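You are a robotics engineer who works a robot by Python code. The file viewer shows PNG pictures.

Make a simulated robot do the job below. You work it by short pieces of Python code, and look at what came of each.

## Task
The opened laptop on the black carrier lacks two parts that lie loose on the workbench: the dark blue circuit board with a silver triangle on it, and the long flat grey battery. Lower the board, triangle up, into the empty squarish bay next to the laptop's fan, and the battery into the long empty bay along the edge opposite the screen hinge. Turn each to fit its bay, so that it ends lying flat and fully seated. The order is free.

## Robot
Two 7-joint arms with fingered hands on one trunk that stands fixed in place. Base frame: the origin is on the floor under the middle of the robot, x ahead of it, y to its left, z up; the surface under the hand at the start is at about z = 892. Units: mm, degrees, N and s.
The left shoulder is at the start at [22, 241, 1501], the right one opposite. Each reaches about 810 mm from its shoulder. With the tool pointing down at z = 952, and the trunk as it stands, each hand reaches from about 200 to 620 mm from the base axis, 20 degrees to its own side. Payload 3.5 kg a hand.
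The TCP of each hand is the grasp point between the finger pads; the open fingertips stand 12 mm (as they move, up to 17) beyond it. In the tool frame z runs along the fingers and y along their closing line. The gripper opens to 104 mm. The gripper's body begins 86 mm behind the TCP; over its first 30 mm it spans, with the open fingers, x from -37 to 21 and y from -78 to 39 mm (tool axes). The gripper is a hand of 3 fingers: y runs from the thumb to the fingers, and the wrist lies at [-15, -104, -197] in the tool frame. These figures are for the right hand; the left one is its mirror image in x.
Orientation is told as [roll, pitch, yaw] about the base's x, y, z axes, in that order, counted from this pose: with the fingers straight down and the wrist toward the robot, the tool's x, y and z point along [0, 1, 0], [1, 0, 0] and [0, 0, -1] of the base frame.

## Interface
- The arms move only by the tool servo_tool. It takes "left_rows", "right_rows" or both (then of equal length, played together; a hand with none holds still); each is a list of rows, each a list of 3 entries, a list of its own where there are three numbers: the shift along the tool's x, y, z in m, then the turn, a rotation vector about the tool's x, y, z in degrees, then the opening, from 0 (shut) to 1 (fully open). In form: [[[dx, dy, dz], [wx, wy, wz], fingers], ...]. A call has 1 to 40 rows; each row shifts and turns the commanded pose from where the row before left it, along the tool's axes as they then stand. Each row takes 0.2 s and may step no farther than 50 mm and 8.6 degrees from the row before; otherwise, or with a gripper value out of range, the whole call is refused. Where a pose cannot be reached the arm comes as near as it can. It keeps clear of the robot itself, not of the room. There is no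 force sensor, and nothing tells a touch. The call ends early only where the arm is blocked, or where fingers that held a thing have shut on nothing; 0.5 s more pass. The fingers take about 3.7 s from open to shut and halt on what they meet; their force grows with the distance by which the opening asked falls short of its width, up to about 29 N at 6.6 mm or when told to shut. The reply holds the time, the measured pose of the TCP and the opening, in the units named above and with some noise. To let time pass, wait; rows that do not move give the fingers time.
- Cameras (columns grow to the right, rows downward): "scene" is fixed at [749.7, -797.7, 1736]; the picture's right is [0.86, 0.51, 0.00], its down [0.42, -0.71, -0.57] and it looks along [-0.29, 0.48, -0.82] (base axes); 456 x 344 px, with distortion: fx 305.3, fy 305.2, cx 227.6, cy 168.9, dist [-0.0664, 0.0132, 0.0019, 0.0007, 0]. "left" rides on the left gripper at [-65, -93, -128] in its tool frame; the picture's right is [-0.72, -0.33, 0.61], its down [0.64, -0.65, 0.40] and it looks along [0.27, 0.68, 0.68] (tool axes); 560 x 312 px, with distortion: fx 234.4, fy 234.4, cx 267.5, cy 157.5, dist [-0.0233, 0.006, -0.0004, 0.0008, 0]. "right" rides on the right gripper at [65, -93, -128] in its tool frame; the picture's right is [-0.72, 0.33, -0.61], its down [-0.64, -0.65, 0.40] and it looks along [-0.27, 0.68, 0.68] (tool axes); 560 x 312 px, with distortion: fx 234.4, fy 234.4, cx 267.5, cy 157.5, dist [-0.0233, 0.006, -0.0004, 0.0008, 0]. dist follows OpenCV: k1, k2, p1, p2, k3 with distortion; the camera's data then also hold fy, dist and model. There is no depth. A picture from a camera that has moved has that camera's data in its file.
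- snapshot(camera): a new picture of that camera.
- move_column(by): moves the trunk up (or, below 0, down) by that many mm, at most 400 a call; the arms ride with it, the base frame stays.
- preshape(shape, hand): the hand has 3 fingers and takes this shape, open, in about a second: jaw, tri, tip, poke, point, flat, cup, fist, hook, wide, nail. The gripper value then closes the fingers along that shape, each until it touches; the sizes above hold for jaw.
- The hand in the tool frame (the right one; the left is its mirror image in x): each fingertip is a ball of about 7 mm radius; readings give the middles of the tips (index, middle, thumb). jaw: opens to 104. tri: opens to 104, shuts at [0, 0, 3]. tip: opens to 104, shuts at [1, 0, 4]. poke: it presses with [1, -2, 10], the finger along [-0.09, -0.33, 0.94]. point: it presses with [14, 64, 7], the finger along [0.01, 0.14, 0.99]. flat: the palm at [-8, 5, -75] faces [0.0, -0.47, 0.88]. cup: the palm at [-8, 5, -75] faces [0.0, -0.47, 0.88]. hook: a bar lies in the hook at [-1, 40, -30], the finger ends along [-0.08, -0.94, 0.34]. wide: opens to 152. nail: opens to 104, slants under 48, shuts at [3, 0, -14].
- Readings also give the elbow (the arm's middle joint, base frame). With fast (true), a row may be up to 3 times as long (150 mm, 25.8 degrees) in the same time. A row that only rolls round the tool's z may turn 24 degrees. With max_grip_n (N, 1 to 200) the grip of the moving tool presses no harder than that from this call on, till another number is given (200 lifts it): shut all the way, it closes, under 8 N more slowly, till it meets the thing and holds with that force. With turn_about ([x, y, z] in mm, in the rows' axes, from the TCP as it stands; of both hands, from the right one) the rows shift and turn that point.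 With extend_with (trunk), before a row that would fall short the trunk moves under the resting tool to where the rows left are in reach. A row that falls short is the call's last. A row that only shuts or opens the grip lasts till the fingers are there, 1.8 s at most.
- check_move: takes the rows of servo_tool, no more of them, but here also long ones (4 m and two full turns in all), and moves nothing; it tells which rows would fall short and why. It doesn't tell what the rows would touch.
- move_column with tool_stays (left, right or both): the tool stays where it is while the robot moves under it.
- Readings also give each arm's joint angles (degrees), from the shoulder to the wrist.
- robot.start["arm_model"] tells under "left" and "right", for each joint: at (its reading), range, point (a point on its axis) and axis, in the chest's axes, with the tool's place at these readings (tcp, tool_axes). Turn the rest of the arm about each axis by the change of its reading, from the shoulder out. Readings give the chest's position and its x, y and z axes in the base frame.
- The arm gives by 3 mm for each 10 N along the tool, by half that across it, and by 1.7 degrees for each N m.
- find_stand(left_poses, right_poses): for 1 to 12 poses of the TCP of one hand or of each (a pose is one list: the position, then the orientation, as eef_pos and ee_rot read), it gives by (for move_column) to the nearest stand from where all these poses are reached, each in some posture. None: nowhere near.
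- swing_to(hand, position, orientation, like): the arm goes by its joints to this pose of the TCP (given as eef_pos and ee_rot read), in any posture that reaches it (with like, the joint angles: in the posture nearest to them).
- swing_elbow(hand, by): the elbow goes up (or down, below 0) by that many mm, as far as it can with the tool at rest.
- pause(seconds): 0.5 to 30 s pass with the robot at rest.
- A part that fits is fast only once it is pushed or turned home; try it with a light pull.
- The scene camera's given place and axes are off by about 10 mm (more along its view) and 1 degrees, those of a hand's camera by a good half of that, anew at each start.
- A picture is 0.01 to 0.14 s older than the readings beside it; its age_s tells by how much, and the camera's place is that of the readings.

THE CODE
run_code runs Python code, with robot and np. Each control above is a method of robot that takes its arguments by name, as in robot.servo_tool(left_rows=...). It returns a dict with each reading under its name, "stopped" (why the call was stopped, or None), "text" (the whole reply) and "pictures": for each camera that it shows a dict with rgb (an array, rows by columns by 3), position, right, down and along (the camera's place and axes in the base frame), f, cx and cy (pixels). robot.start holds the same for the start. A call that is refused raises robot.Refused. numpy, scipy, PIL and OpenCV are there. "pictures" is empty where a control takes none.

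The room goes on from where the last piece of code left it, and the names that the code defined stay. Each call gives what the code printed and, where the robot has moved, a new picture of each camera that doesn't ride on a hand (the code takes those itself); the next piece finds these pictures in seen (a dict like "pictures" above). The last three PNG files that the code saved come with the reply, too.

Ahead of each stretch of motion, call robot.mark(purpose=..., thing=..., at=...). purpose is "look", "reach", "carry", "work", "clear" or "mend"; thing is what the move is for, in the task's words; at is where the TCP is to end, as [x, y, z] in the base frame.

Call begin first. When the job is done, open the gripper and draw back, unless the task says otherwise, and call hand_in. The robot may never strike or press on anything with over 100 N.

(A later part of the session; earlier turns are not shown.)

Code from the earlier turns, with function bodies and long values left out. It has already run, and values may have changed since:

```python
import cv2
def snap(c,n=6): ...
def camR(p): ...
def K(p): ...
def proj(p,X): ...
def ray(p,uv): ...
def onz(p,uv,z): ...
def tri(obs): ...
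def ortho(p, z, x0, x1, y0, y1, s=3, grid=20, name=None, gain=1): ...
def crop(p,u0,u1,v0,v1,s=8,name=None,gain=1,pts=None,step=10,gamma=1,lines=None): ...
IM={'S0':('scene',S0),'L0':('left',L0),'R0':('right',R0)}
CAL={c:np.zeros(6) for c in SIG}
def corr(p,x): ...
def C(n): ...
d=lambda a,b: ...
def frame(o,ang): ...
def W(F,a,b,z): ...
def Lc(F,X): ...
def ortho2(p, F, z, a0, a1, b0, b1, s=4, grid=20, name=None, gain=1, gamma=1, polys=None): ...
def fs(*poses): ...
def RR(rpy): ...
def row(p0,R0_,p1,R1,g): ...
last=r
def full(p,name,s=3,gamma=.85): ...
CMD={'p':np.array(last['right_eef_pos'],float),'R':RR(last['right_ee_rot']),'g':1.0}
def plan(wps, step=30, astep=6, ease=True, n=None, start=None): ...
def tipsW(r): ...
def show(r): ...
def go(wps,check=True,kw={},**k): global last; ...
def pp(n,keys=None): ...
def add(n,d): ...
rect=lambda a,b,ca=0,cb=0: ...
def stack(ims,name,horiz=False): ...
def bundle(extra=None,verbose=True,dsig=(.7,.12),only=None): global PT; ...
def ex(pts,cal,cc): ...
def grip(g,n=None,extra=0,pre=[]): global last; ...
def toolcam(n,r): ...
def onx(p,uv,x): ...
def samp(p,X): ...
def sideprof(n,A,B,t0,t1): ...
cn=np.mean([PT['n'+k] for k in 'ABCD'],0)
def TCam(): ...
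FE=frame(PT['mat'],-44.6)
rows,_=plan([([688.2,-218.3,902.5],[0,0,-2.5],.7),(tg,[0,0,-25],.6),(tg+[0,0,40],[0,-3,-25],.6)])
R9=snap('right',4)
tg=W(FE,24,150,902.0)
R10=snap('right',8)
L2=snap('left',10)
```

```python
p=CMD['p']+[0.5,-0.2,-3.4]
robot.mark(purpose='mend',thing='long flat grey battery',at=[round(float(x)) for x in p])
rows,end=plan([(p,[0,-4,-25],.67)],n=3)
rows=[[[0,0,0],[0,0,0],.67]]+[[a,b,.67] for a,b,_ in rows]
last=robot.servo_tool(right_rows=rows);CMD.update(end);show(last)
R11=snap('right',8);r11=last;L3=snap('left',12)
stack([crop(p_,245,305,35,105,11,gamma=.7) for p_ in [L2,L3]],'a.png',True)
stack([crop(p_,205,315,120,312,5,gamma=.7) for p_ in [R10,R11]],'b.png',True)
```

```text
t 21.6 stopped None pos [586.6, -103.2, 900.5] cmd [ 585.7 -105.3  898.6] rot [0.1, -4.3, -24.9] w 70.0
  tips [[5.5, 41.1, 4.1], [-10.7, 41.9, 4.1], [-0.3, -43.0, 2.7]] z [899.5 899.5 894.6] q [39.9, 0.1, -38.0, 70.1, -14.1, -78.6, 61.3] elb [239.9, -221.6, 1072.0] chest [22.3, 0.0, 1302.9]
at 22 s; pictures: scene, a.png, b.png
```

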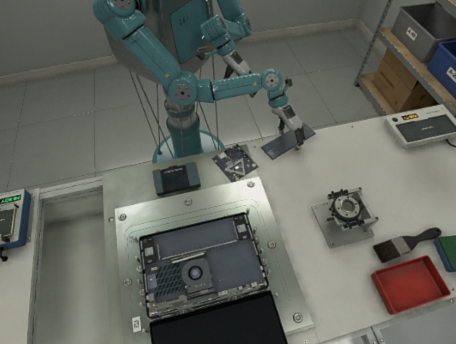

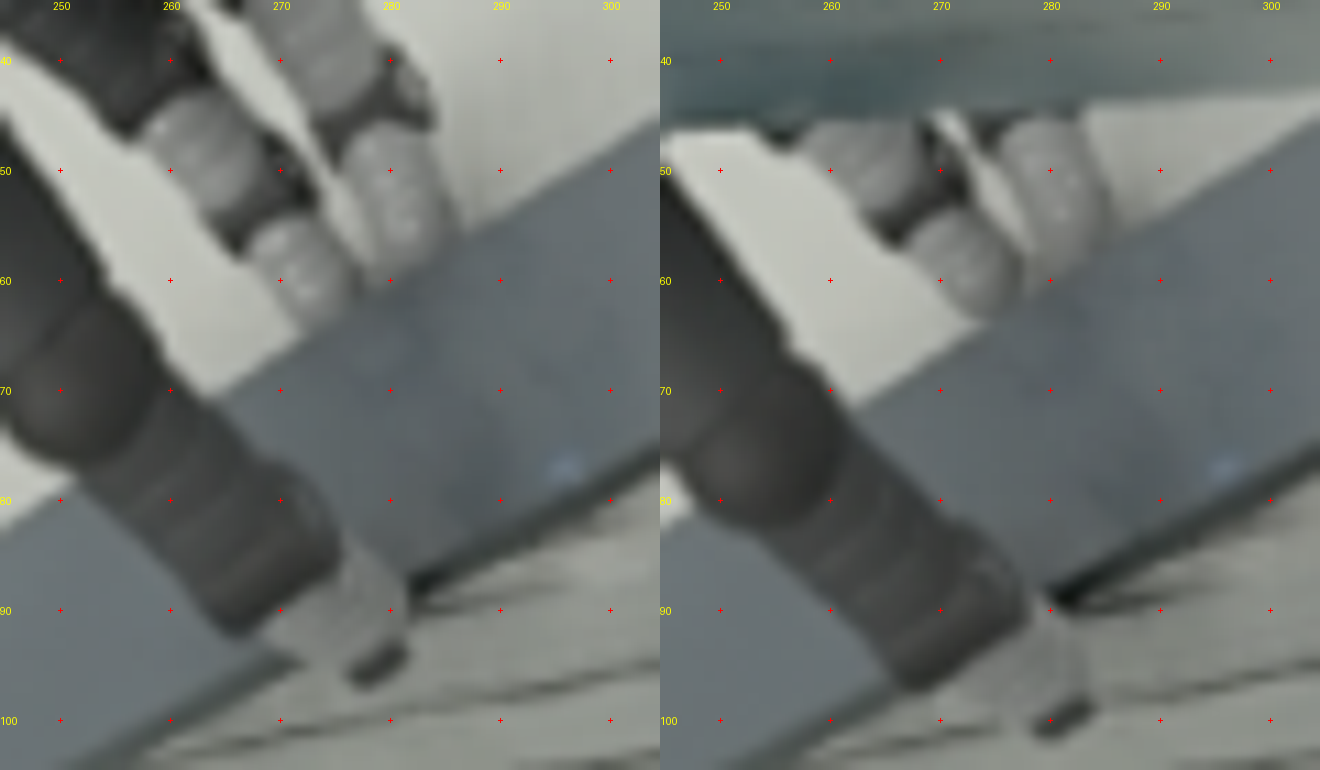

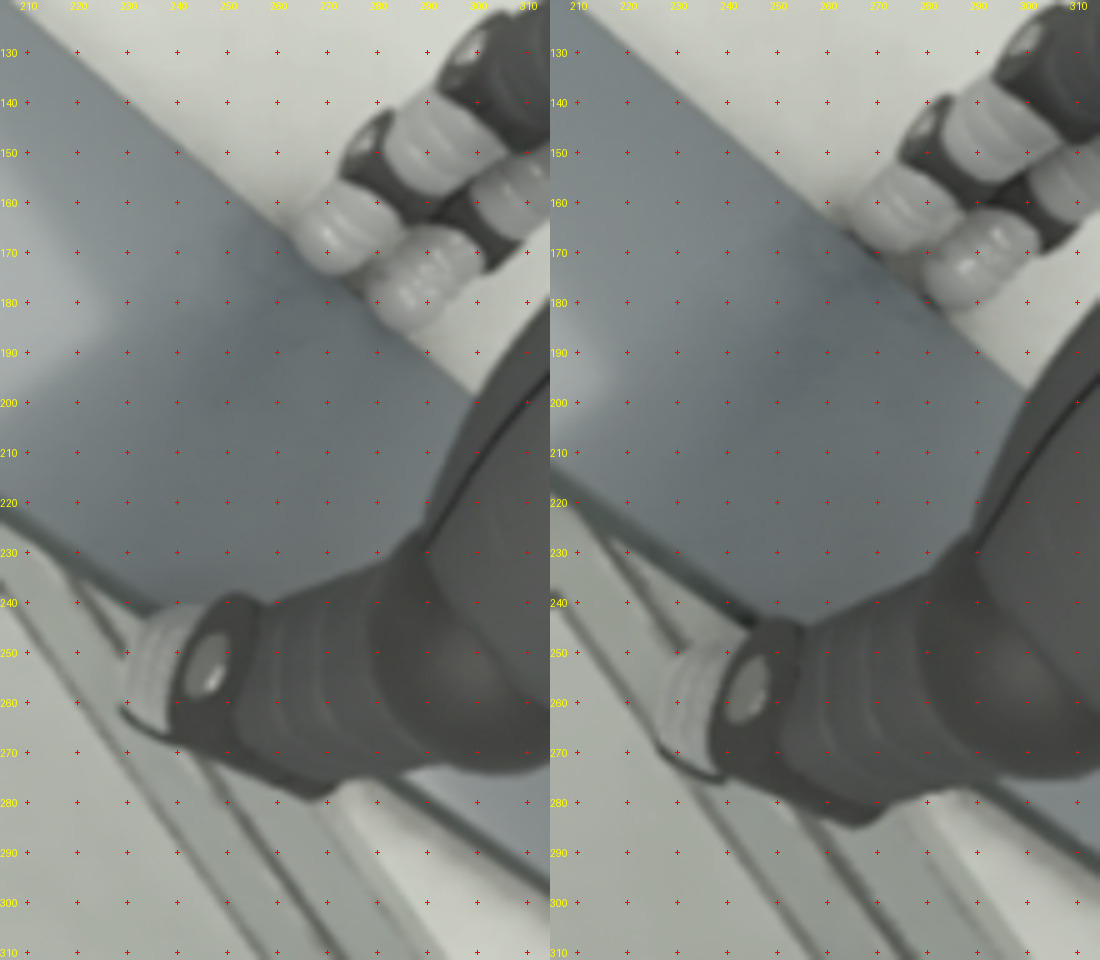

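```python
grip(.53,10)
R12=snap('right',8);r12=last
robot.mark(purpose='carry',thing='long flat grey battery',at=[523,-590,966])
go([(CMD['p']+[0.7,-0.7,13],[0,-4,-25],.53)],step=4)
R13=snap('right',8);r13=last;L4=snap('left',8)
stack([crop(p_,90,360,70,312,3,gamma=.8,step=20) for p_ in [R12,R13]],'a.png',True)
stack([crop(p_,220,370,20,120,5,gamma=.8) for p_ in [L3,L4]],'b.png',True)
```

```text
t 22.8 stopped None pos [586.2, -103.0, 902.2] cmd [ 585.7 -105.3  898.6] rot [0.1, -4.4, -24.9] w 59.8
  tips [[5.4, 36.5, 3.7], [-10.4, 37.6, 4.1], [0.0, -38.2, 2.5]] z [901.3 901.  896.8] q [40.0, 0.1, -37.9, 69.9, -14.1, -78.5, 61.4] elb [239.9, -221.6, 1072.0] chest [22.4, -0.1, 1302.9]
t 24.3 stopped None pos [586.7, -105.3, 910.3] cmd [ 586.4 -106.   911.6] rot [0.1, -3.8, -24.8] w 53.5
  tips [[5.4, 31.6, 4.1], [-10.7, 35.1, 3.5], [-0.6, -33.3, 3.3]] z [908.3 909.1 904.8] q [40.9, 1.0, -38.7, 71.5, -12.2, -80.5, 61.1] elb [240.2, -226.7, 1075.7] chest [22.7, -0.1, 1303.2]
at 24 s; pictures: scene, a.png, b.png
```

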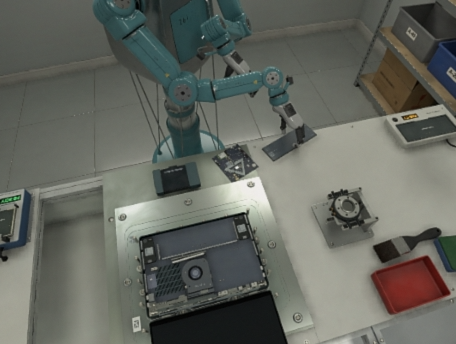

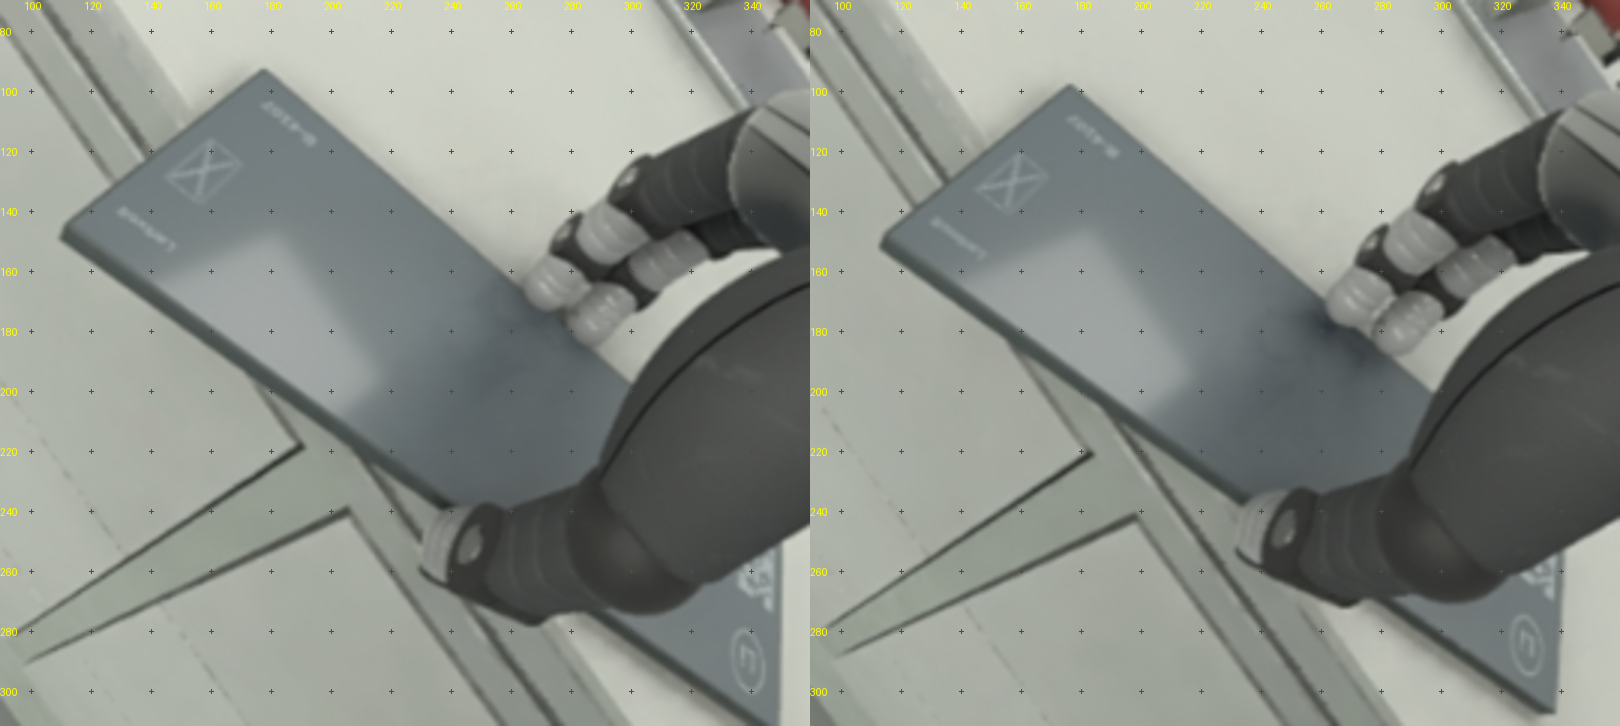

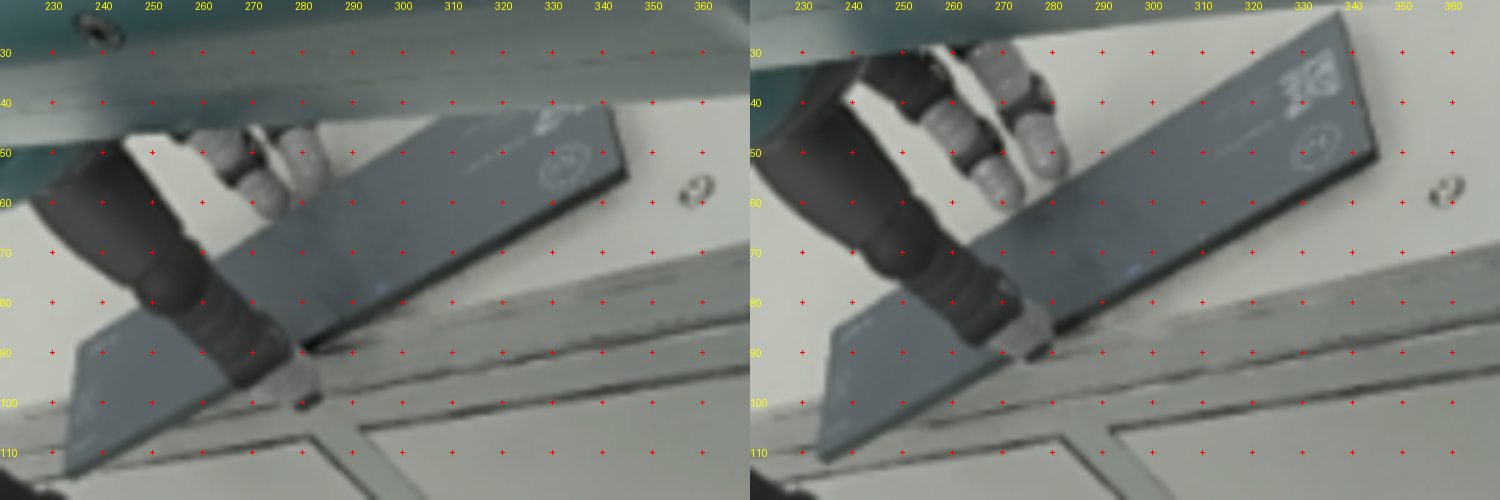

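```python
stack([crop(R11,95,190,80,160,7,gamma=.8),crop(L3,225,300,45,120,8,gamma=.8)],'a.png',True)
stack([crop(R11,280,360,240,312,7,gamma=.8),crop(L3,290,385,30,90,8,gamma=.8)],'b.png',True)
stack([crop(R13,220,310,135,280,7,gamma=.7),crop(L4,250,300,30,105,14,gamma=.7)],'c.png',True)
```

```text
at 24 s; pictures: a.png, b.png, c.png
```

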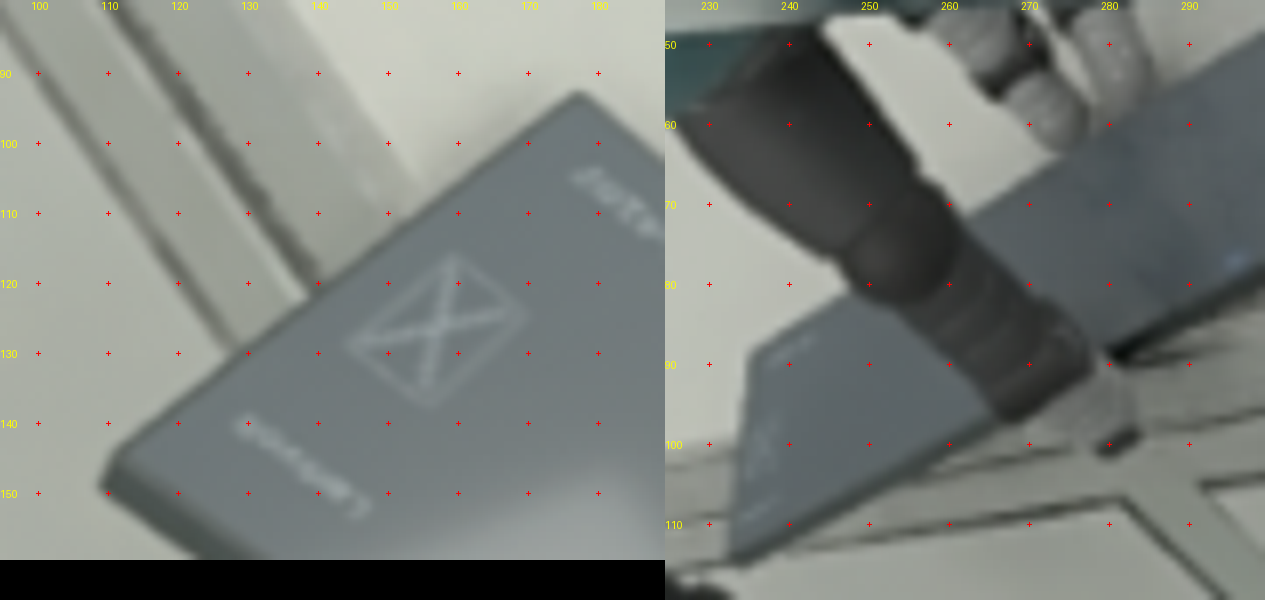

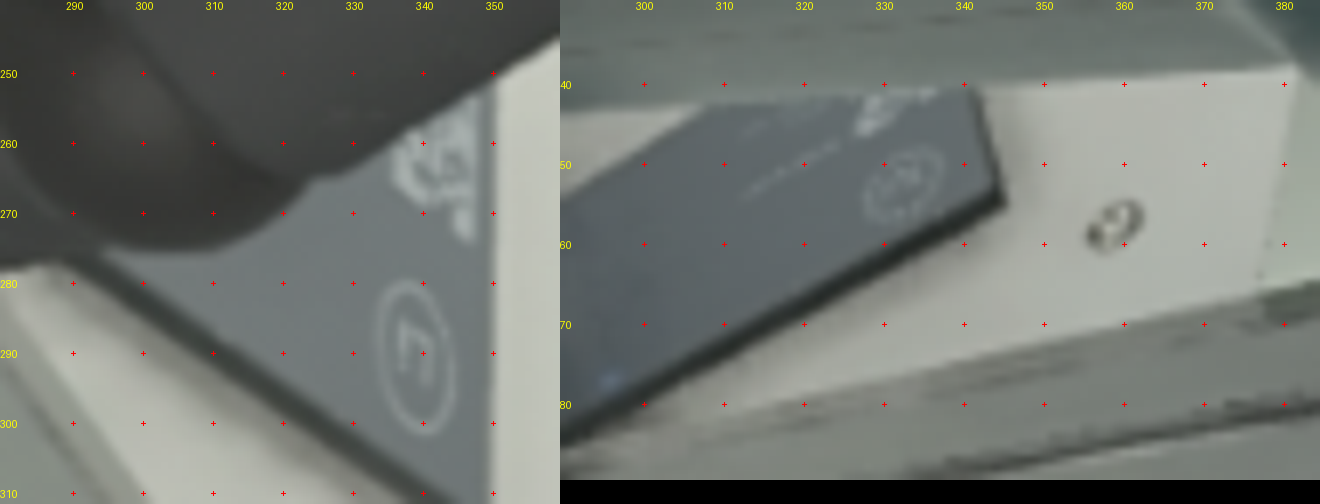

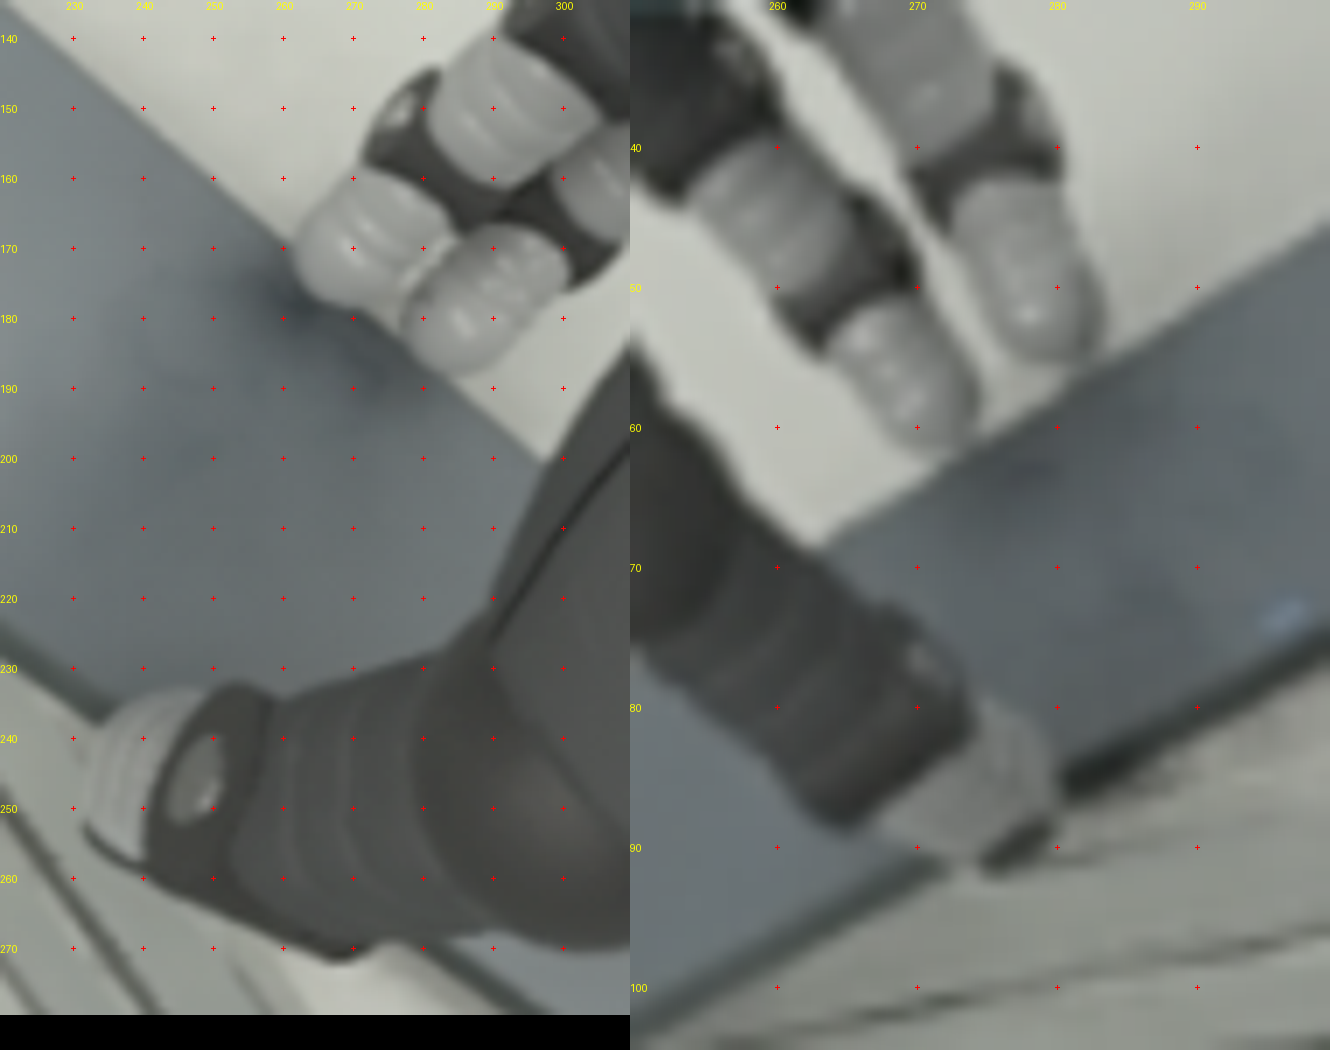

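```python
IM['R11']=('right',R11);IM['L3']=('left',L3)
add('R11',{'mA':(110.8,144.6),'mB':(177.2,91.8),'mo':(338.7,290.7),'fi':(272.8,162.6),'fm':(287.0,173.9),'nail':(232.5,272.8),'dr':(205.3,238.7)})
add('L1',{'mA':(232.2,113.6),'mB':(234.9,88.4),'mo':(332.3,52.6),'fi':(273.3,59.6),'fm':(281.0,55.6),'nail':(281.3,99.9),'dr':(291.0,105.0)})
def ex2(pts,cal,cc):
    z=np.array([pts[k][2] for k in['mA','mB','mo']])-pts['aD'][2]
    return np.r_[ex(pts,cal,cc),z/.3,(np.linalg.norm(pts['mA']-pts['mB'])-64.2)/.3]
bundle(ex2,only=['mA','mB','mo','fi','fm','nail','dr','mat','bA','t1'],dsig=(1,.12))
print(tipsW(r11))
v=PT['mB']-PT['mA'];FM=frame((PT['mA']+PT['mB'])/2,np.degrees(np.arctan2(v[1],v[0])))
for k in ['fi','fm','nail','mo']: print(k,np.round(Lc(FM,PT[k]),1))
print([np.round(Lc(FM,t),1) for t in tipsW(r11)])
```

```text
cost 76.88783888736697
scene [-2.92  3.66  0.7   0.81 -0.1  -0.49] [4.43 4.35 2.69 0.26 0.26 0.19]
left [0.8  0.4  1.22 0.27 0.08 0.85] [1.77 1.51 1.43 0.18 0.18 0.2 ]
right [-0.93 -0.96 -1.39  0.46 -0.3   0.03] [0.67 0.75 1.16 0.16 0.15 0.15]
L0 [-0.12 -0.22  1.16 -0.    0.07 -0.03]
R0 [ 0.53  0.11  0.58  0.07 -0.    0.08]
R1 [ 0.24 -0.07 -0.16 -0.03 -0.02 -0.04]
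L1 [ 0.17  0.25 -1.05  0.02 -0.06  0.09]
R2 [ 0.06  0.47 -0.62  0.03 -0.01  0.  ]
R3 [-0.05 -0.03 -0.38 -0.01 -0.04 -0.02]
R4 [ 0.27 -0.    1.52  0.05  0.02 -0.02]
R8 [-1.    0.09 -0.29 -0.05  0.01 -0.02]
R10 [-0.  0.  0.  0. -0.  0.]
R11 [-0.19 -0.63 -0.46 -0.02  0.01  0.02]
L3 [ 0. -0.  0.  0. -0. -0.]
bA [ 435.2 -211.7  892.6] [0.9 0.9 1.3] {'S0': [0.2, 0.2], 'L0': [-0.2, -0.5], 'R0': [-0.0, -0.2], 'R1': [-0.1, -0.0], 'L1': [0.2, -0.1], 'R2': [-0.2, 0.1]}
t1 [ 482.4 -259.3  898. ] [1.  0.9 1.3] {'S0': [-0.2, 0.1], 'L0': [-0.4, 0.0], 'R0': [0.2, 0.2], 'R1': [-0.2, -0.2], 'L1': [-0.1, -0.1], 'R2': [0.1, 0.4]}
mat [ 462.5 -195.4  890.7] [1.  0.9 1.4] {'L0': [-0.0, -0.0], 'R0': [0.2, -0.3], 'R1': [0.4, -0.1], 'L1': [0.2, 0.1], 'R2': [-0.4, 0.1]}
mA [598.9  -2.4 897. ] [1.3 1.1 1.2] {'L1': [0.2, 0.4], 'R11': [-0.0, 0.0]}
mB [657.5 -28.4 896.8] [1.3 1.2 1.2] {'L1': [0.5, -0.2], 'R11': [-0.0, -0.2]}
mo [ 532.2 -177.9  896.7] [1.1 1.  1.2] {'L1': [-0.1, 0.1], 'R11': [0.2, -0.0]}
fi [ 626.6 -114.3  899.8] [1.4 1.1 1.4] {'L1': [0.0, 0.0], 'R11': [0.0, -0.0]}
fm [ 619.7 -128.7  900.7] [1.4 1.2 1.4] {'L1': [-0.2, -1.2], 'R11': [-0.3, 0.2]}
nail [542.6 -84.4 889.1] [1.1 1.  1.3] {'L1': [0.0, -0.0], 'R11': [-0.0, 0.0]}
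dr [573.2 -86.7 843.6] [1.2 1.1 1.5] {'L1': [-0.0, 0.4], 'R11': [0.1, -0.1]}
[[ 626.37146212 -115.58976528  899.50274514]
 [ 620.27620789 -130.62062904  899.53453339]
 [ 547.7662285   -85.4995123   894.58299686]]
fi [ 38.7 -91.1 899.8]
fm [  38.3 -107.   900.7]
nail [-50.3 -97.8 889.1]
mo [ -21.8 -187.5  896.7]
[array([ 39. , -92.3, 899.5]), array([  39.5, -108.5,  899.5]), array([-45.1, -96.7, 894.6])]
at 24 s; pictures: none, as the robot has not moved
```

```python
IM.pop('L3');IM.pop('R10');IM['R13']=('right',R13)
qa=onz(C('R13'),[(113.8,147.3),(176.3,97),(338.2,306)],896.8);ql=onz(C('L1'),[(233,111),(235.8,85),(337.3,21.5),(345,49.5)],896.8)
print(qa,ql)
cm=(qa[1]+qa[2])/2;v=qa[0]-qa[2];ym=np.degrees(np.arctan2(v[1],v[0]))-90;print(cm,ym,ql.mean(0),Lc(FE,cm))
FM=frame(cm,ym);press=W(FM,-23,91,896.8);print(press,Lc(FE,press),Lc(FE,W(FM,32,-2,896.8)),Lc(FE,W(FM,-39,0,896.8)))
CL={'p':np.array([343.7,-47.2,979.7]),'R':RR([0,0,0.1]),'g':1.0}
tipL=np.array([-14,64,7.])
def ltcp(tip,rpy): return np.array(tip)-RR(rpy)@tipL
oL=[0,-10,-68]
wl=[([390,110,985],[0,-3,-15],1),([510,150,955],[0,-8,-55],1),(ltcp(press+[0,0,12],oL),oL,1)]
lrows,lend=plan(wl,start=CL);print(len(lrows),lend['p'])
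print(robot.check_move(left_rows=lrows)['text'])
```

```text
[[ 604.33677619   -6.1500818   896.8       ]
 [ 662.79597267  -32.87880167  896.8       ]
 [ 521.53354752 -189.89495933  896.8       ]] [[ 604.7934967    -5.58981005  896.8       ]
 [ 665.35101939  -31.97046336  896.8       ]
 [ 579.03083531 -216.71412632  896.8       ]
 [ 518.34557585 -190.09863215  896.8       ]]
[ 592.16476009 -111.3868805   896.8       ] -24.25834551289624 [ 591.88023181 -111.09325797  896.8       ] [ 33.39218353 150.45480314 896.8       ]
[608.58310964 -18.97239139 896.8       ] [-19.80663963 227.78452068 896.8       ] [ 64.09178513 159.70328742 896.8       ] [ -3.17563848 136.89772405 896.8       ]
22 [597.49774478  45.83738973 904.5801709 ]
every row is in reach
left fingertips at the last pose, as now bent (base frame): [[613.0, -10.0, 911.0], [629.0, -5.0, 911.0], [576.0, 99.0, 892.0]]
at 24 s; pictures: scene
```

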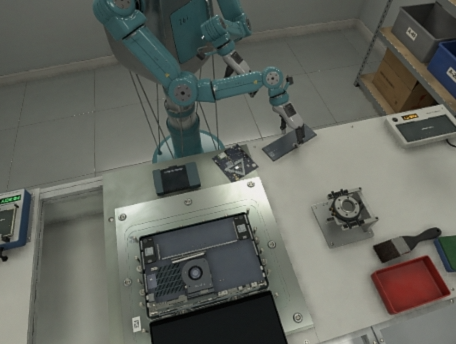

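```python
robot.mark(purpose='mend',thing='long flat grey battery',at=[586,-107,900])
r=robot.preshape(shape='point',hand='left');print(r['left_fingertips'],r['left_gripper_width'])
press=W(FM,-23-7.4,91,896.8)
wl=[([390,110,985],[0,-3,-15],1),([505,150,955],[0,-8,-55],1),(ltcp(press+[0,0,12],oL),oL,1)]
lrows,lend=plan(wl,start=CL,n=20)
oR=[0,-4,ym]
rr_=[[[0,0,0],[0,0,0],.72]]*5;st=dict(CMD);st['g']=.72
for tgt,n in [(W(FM,-1.5,1.5,910),2),(W(FM,-1.5,1.5,899.3),4),(W(FM,-13.5,1.5,899.3),5),(W(FM,-7.5,1.5,900),4)]:
    a,st=plan([(tgt,oR,.72)],n=n,start=st);rr_+=a
print(len(rr_),[np.round(Lc(FE,W(FM,a-45,1.5,0)),1)[0] for a in(-1.5,-7.5)])
c=robot.check_move(left_rows=lrows,right_rows=rr_)['text'];print(c)
def showL(r): print('  left',r['left_eef_pos'],np.round(CL['p'],1),r['left_ee_rot'],'tips',np.round(np.array(r['left_eef_pos'])+np.array(r['left_fingertips'])@RR(r['left_ee_rot']).T,1).tolist(),r['left_joint angles'])
if 'every row is in reach' in c:
    last=robot.servo_tool(left_rows=lrows,right_rows=rr_);CMD.update(st);CL.update(lend);show(last);showL(last)
    R14=snap('right',8);r14=last;L5=snap('left',8);full(R14,'a.png');full(L5,'b.png')
```

```text
[[-13.0, 63.0, 2.0], [10.5, -7.6, -51.7], [-18.3, 34.3, -26.5]] 0.0
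20 [np.float64(-10.7), np.float64(-16.4)]
every row is in reach
left fingertips at the last pose, as now bent (base frame): [[601.0, -14.0, 914.0], [593.0, 68.0, 954.0], [584.0, 15.0, 937.0]]
right fingertips at the last pose, as now bent (base frame): [[621.0, -115.0, 899.0], [613.0, -130.0, 899.0], [554.0, -92.0, 895.0]]
t 30.6 stopped None pos [585.5, -105.3, 901.0] cmd [ 585.9 -106.9  900. ] rot [0.0, -3.9, -24.4] w 75.5
  tips [[5.5, 45.1, 4.0], [-11.6, 42.7, 4.3], [0.0, -45.8, 3.4]] z [900.1 899.6 894.5] q [40.1, 1.0, -38.8, 70.6, -12.8, -78.7, 61.3] elb [241.8, -230.5, 1070.8] chest [22.3, 0.0, 1303.1]
  left [589.5, 48.5, 906.0] [590.8  48.9 904.6] [0.2, -10.2, -68.2] tips [[599.5, -10.3, 912.9], [593.1, 67.9, 962.4], [581.8, 17.5, 937.9]] [56.9, 10.7, -50.7, 44.7, 83.8, -52.8, -60.4]
at 31 s; pictures: scene, a.png, b.png
```

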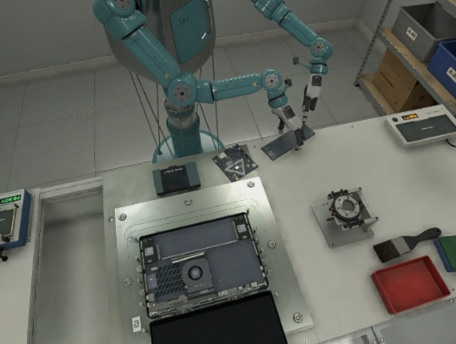

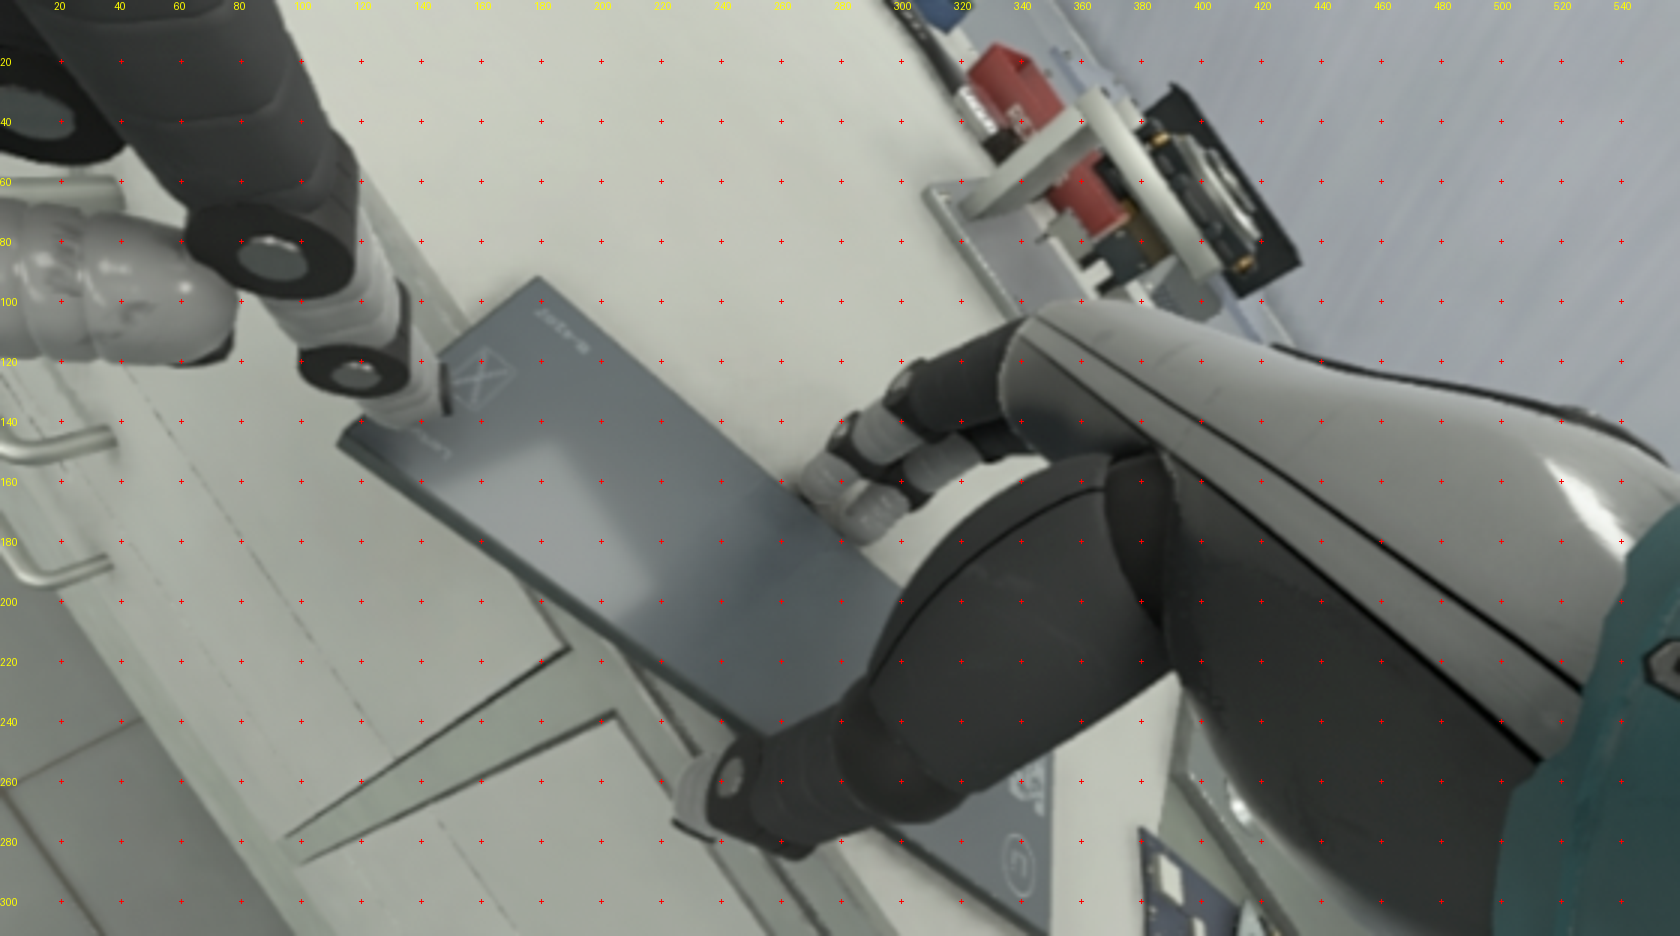

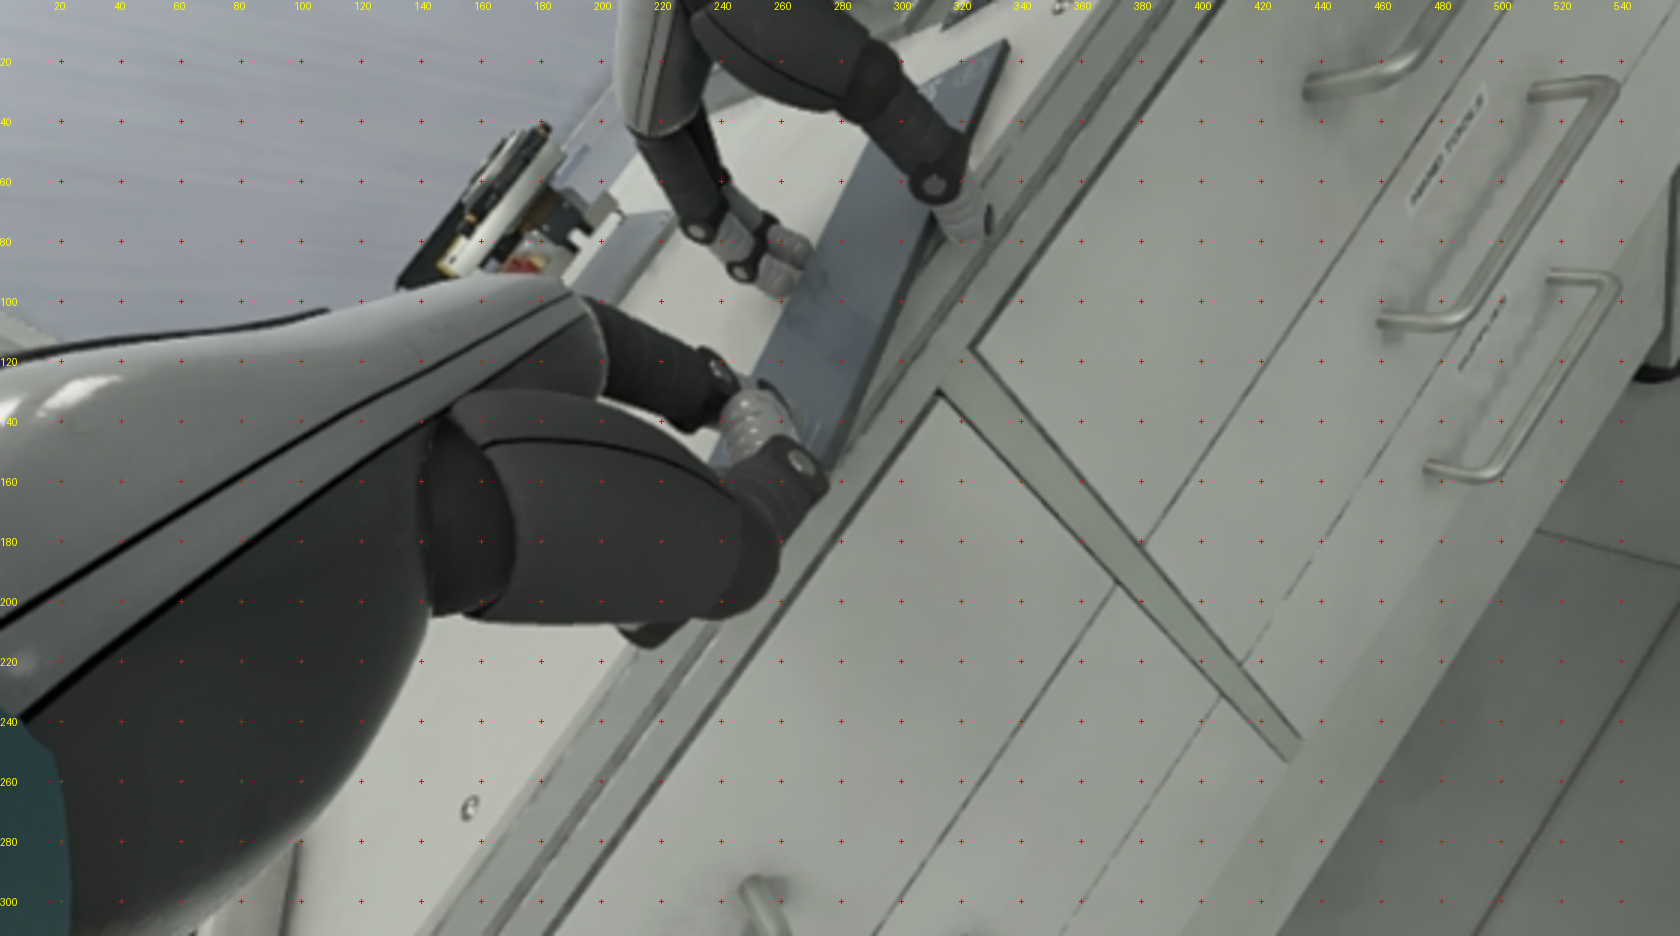

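```python
def CC(p,c): return corr(p,CAL[c])
qa=onz(CC(R14,'right'),[(113,143),(179,91)],896.8);print(qa,[np.round(Lc(FM,q),1) for q in qa])
ltip=np.array([599.5,-10.3,912.9]);print(Lc(FM,ltip),Lc(FE,ltip),proj(CC(R14,'right'),ltip))
print([np.round(Lc(FM,t),1) for t in tipsW(last)],[np.round(Lc(FE,t),1) for t in tipsW(last)])
crop(L5,220,350,0,130,9,'a.png',gamma=.75,pts=proj(CC(L5,'left'),tipsW(last)))
crop(R14,95,195,80,170,9,'b.png',gamma=.75,pts=proj(CC(R14,'right'),[ltip,ltip-[0,0,16]]))
```

```text
[[597.62730639  -4.40802852 896.8       ]
 [656.85762455 -30.59015694 896.8       ]] [array([-39. ,  99.8, 896.8]), array([ 25.8, 100.2, 896.8])]
[-34.84415747  95.17482779 912.9       ] [-32.36339636 227.58175606 912.9       ] [[133.95413726 128.82161141]]
[array([ 36.7,   8.2, 900.1]), array([ 34.3,  -8.9, 899.6]), array([-54. ,   2.9, 894.5])] [array([ 65. , 170.9, 900.1]), array([ 68.6, 154. , 899.6]), array([-18.3, 134.4, 894.5])]
at 31 s; pictures: a.png, b.png
```

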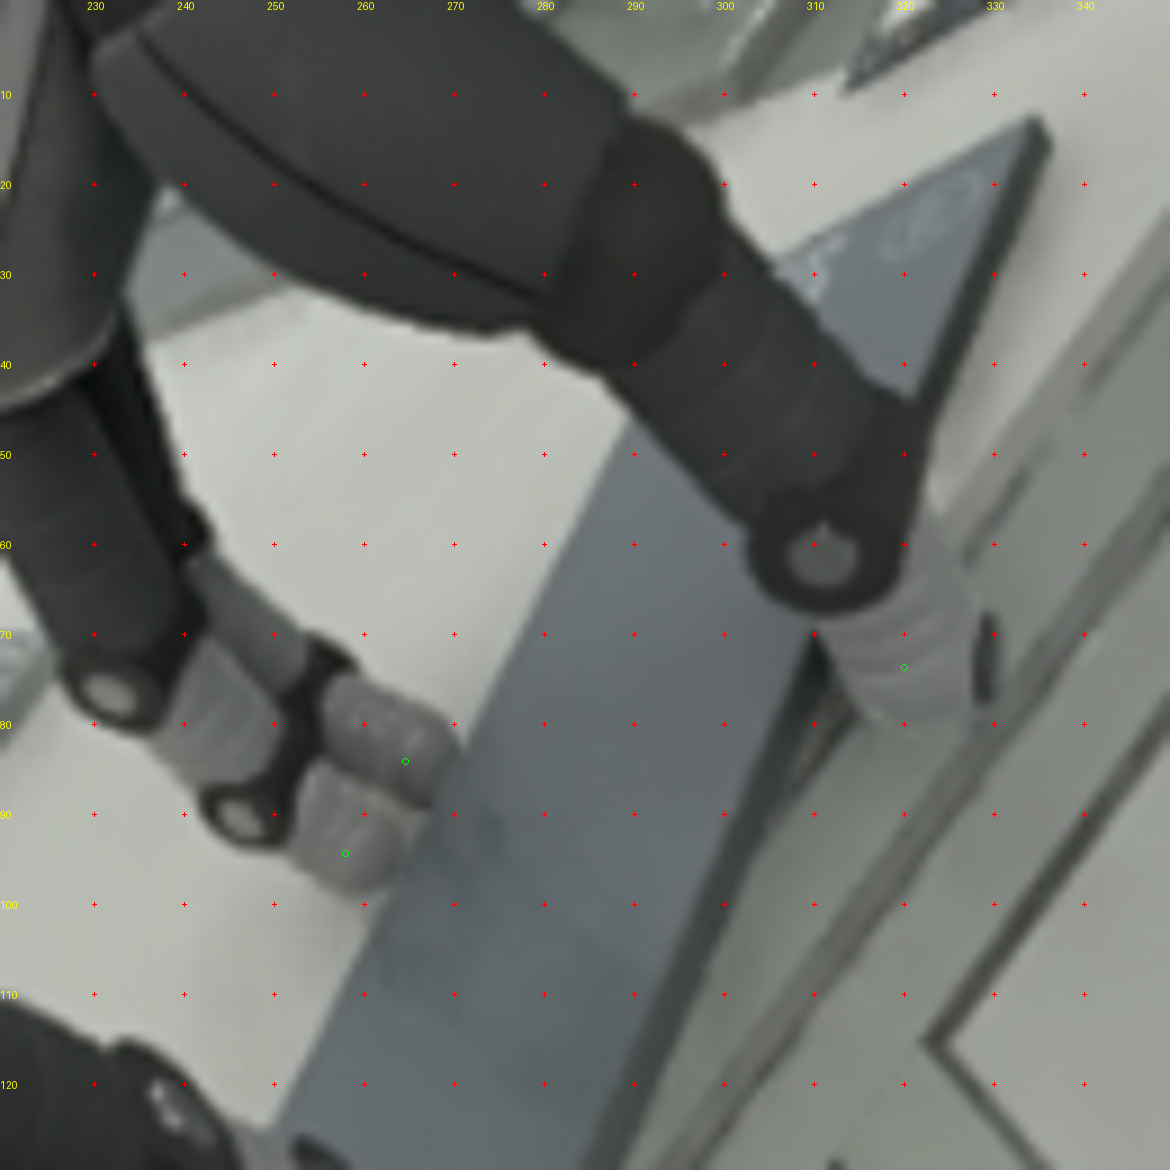

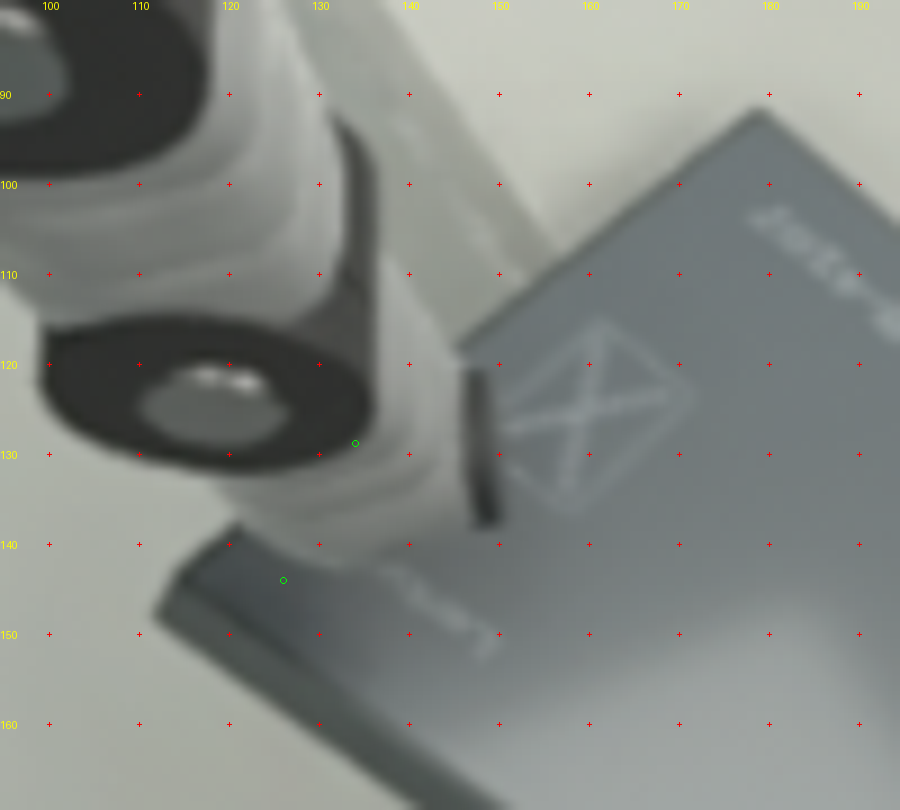

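```python
def goL(wps,kw={},**k):
    global last
    rows,end=plan(wps,start=CL,**k)
    c=robot.check_move(left_rows=rows)['text']
    if 'every row is in reach' not in c: print('NOT MOVED',c);return None
    r=robot.servo_tool(left_rows=rows,**kw);last=r
    if r['stopped']: print(r['text']);CL.update(p=np.array(r['left_eef_pos'],float),R=RR(r['left_ee_rot']),g=end['g'])
    else: CL.update(end)
    showL(r);return r
def track(pa,pb,uv,h=9,s=14):
    u,v=map(int,uv);A=cv2.cvtColor(pa['rgb'],cv2.COLOR_RGB2GRAY).astype(np.float32);B=cv2.cvtColor(pb['rgb'],cv2.COLOR_RGB2GRAY).astype(np.float32)
    A=np.pad(A,40,mode='edge');B=np.pad(B,40,mode='edge');u+=40;v+=40
    m=cv2.matchTemplate(B[v-h-s:v+h+s+1,u-h-s:u+h+s+1],A[v-h:v+h+1,u-h:u+h+1],cv2.TM_CCOEFF_NORMED)
    j,i=np.unravel_index(m.argmax(),m.shape);j=np.clip(j,1,2*s-1);i=np.clip(i,1,2*s-1)
    f=lambda a,b,c:.5*(a-c)/(a-2*b+c)
    return np.round([i-s+f(*m[j,i-1:i+2]),j-s+f(*m[j-1:j+2,i]),m.max()],2)
dv=W(FM,4,-4,0)-W(FM,0,0,0)
robot.mark(purpose='mend',thing='long flat grey battery',at=[round(float(x)) for x in CL['p']+dv+[0,0,-11]])
goL([(CL['p']+dv+[0,0,-5],oL,1),(CL['p']+dv+[0,0,-10.5],oL,1)],step=3)
R15=snap('right',8);L6=snap('left',8)
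def tiltrep(pb):
    pc=CC(R14,'right')
    for uv in [(179,93),(339,288)]:
        X=onz(pc,uv,896.8)[0];g=proj(pc,X+[0,0,1])[0]-proj(pc,X)[0];t=track(R14,pb,uv);print(np.round(Lc(FE,X),1),t,'rise',round(t[:2]@g/(g@g),1))
tiltrep(R15)
stack([crop(p_,90,360,70,312,3,gamma=.8,step=20) for p_ in [R14,R15]],'a.png',True)
stack([crop(p_,220,350,0,160,6,gamma=.75) for p_ in [L5,L6]],'b.png',True)
```

```text
left [591.8, 43.6, 893.6] [592.8  43.6 894.1] [0.2, -10.3, -68.1] tips [[602.2, -15.4, 902.0], [595.3, 63.1, 950.0], [584.1, 12.6, 925.6]] [57.1, 8.3, -50.0, 39.9, 84.6, -51.9, -63.9]
[ 21.6 251.8 896.8] [-1.1  -0.62  0.99] rise -0.1
[ 40.6  57.8 896.8] [0.37 0.57 0.84] rise 0.3
at 32 s; pictures: scene, a.png, b.png
```

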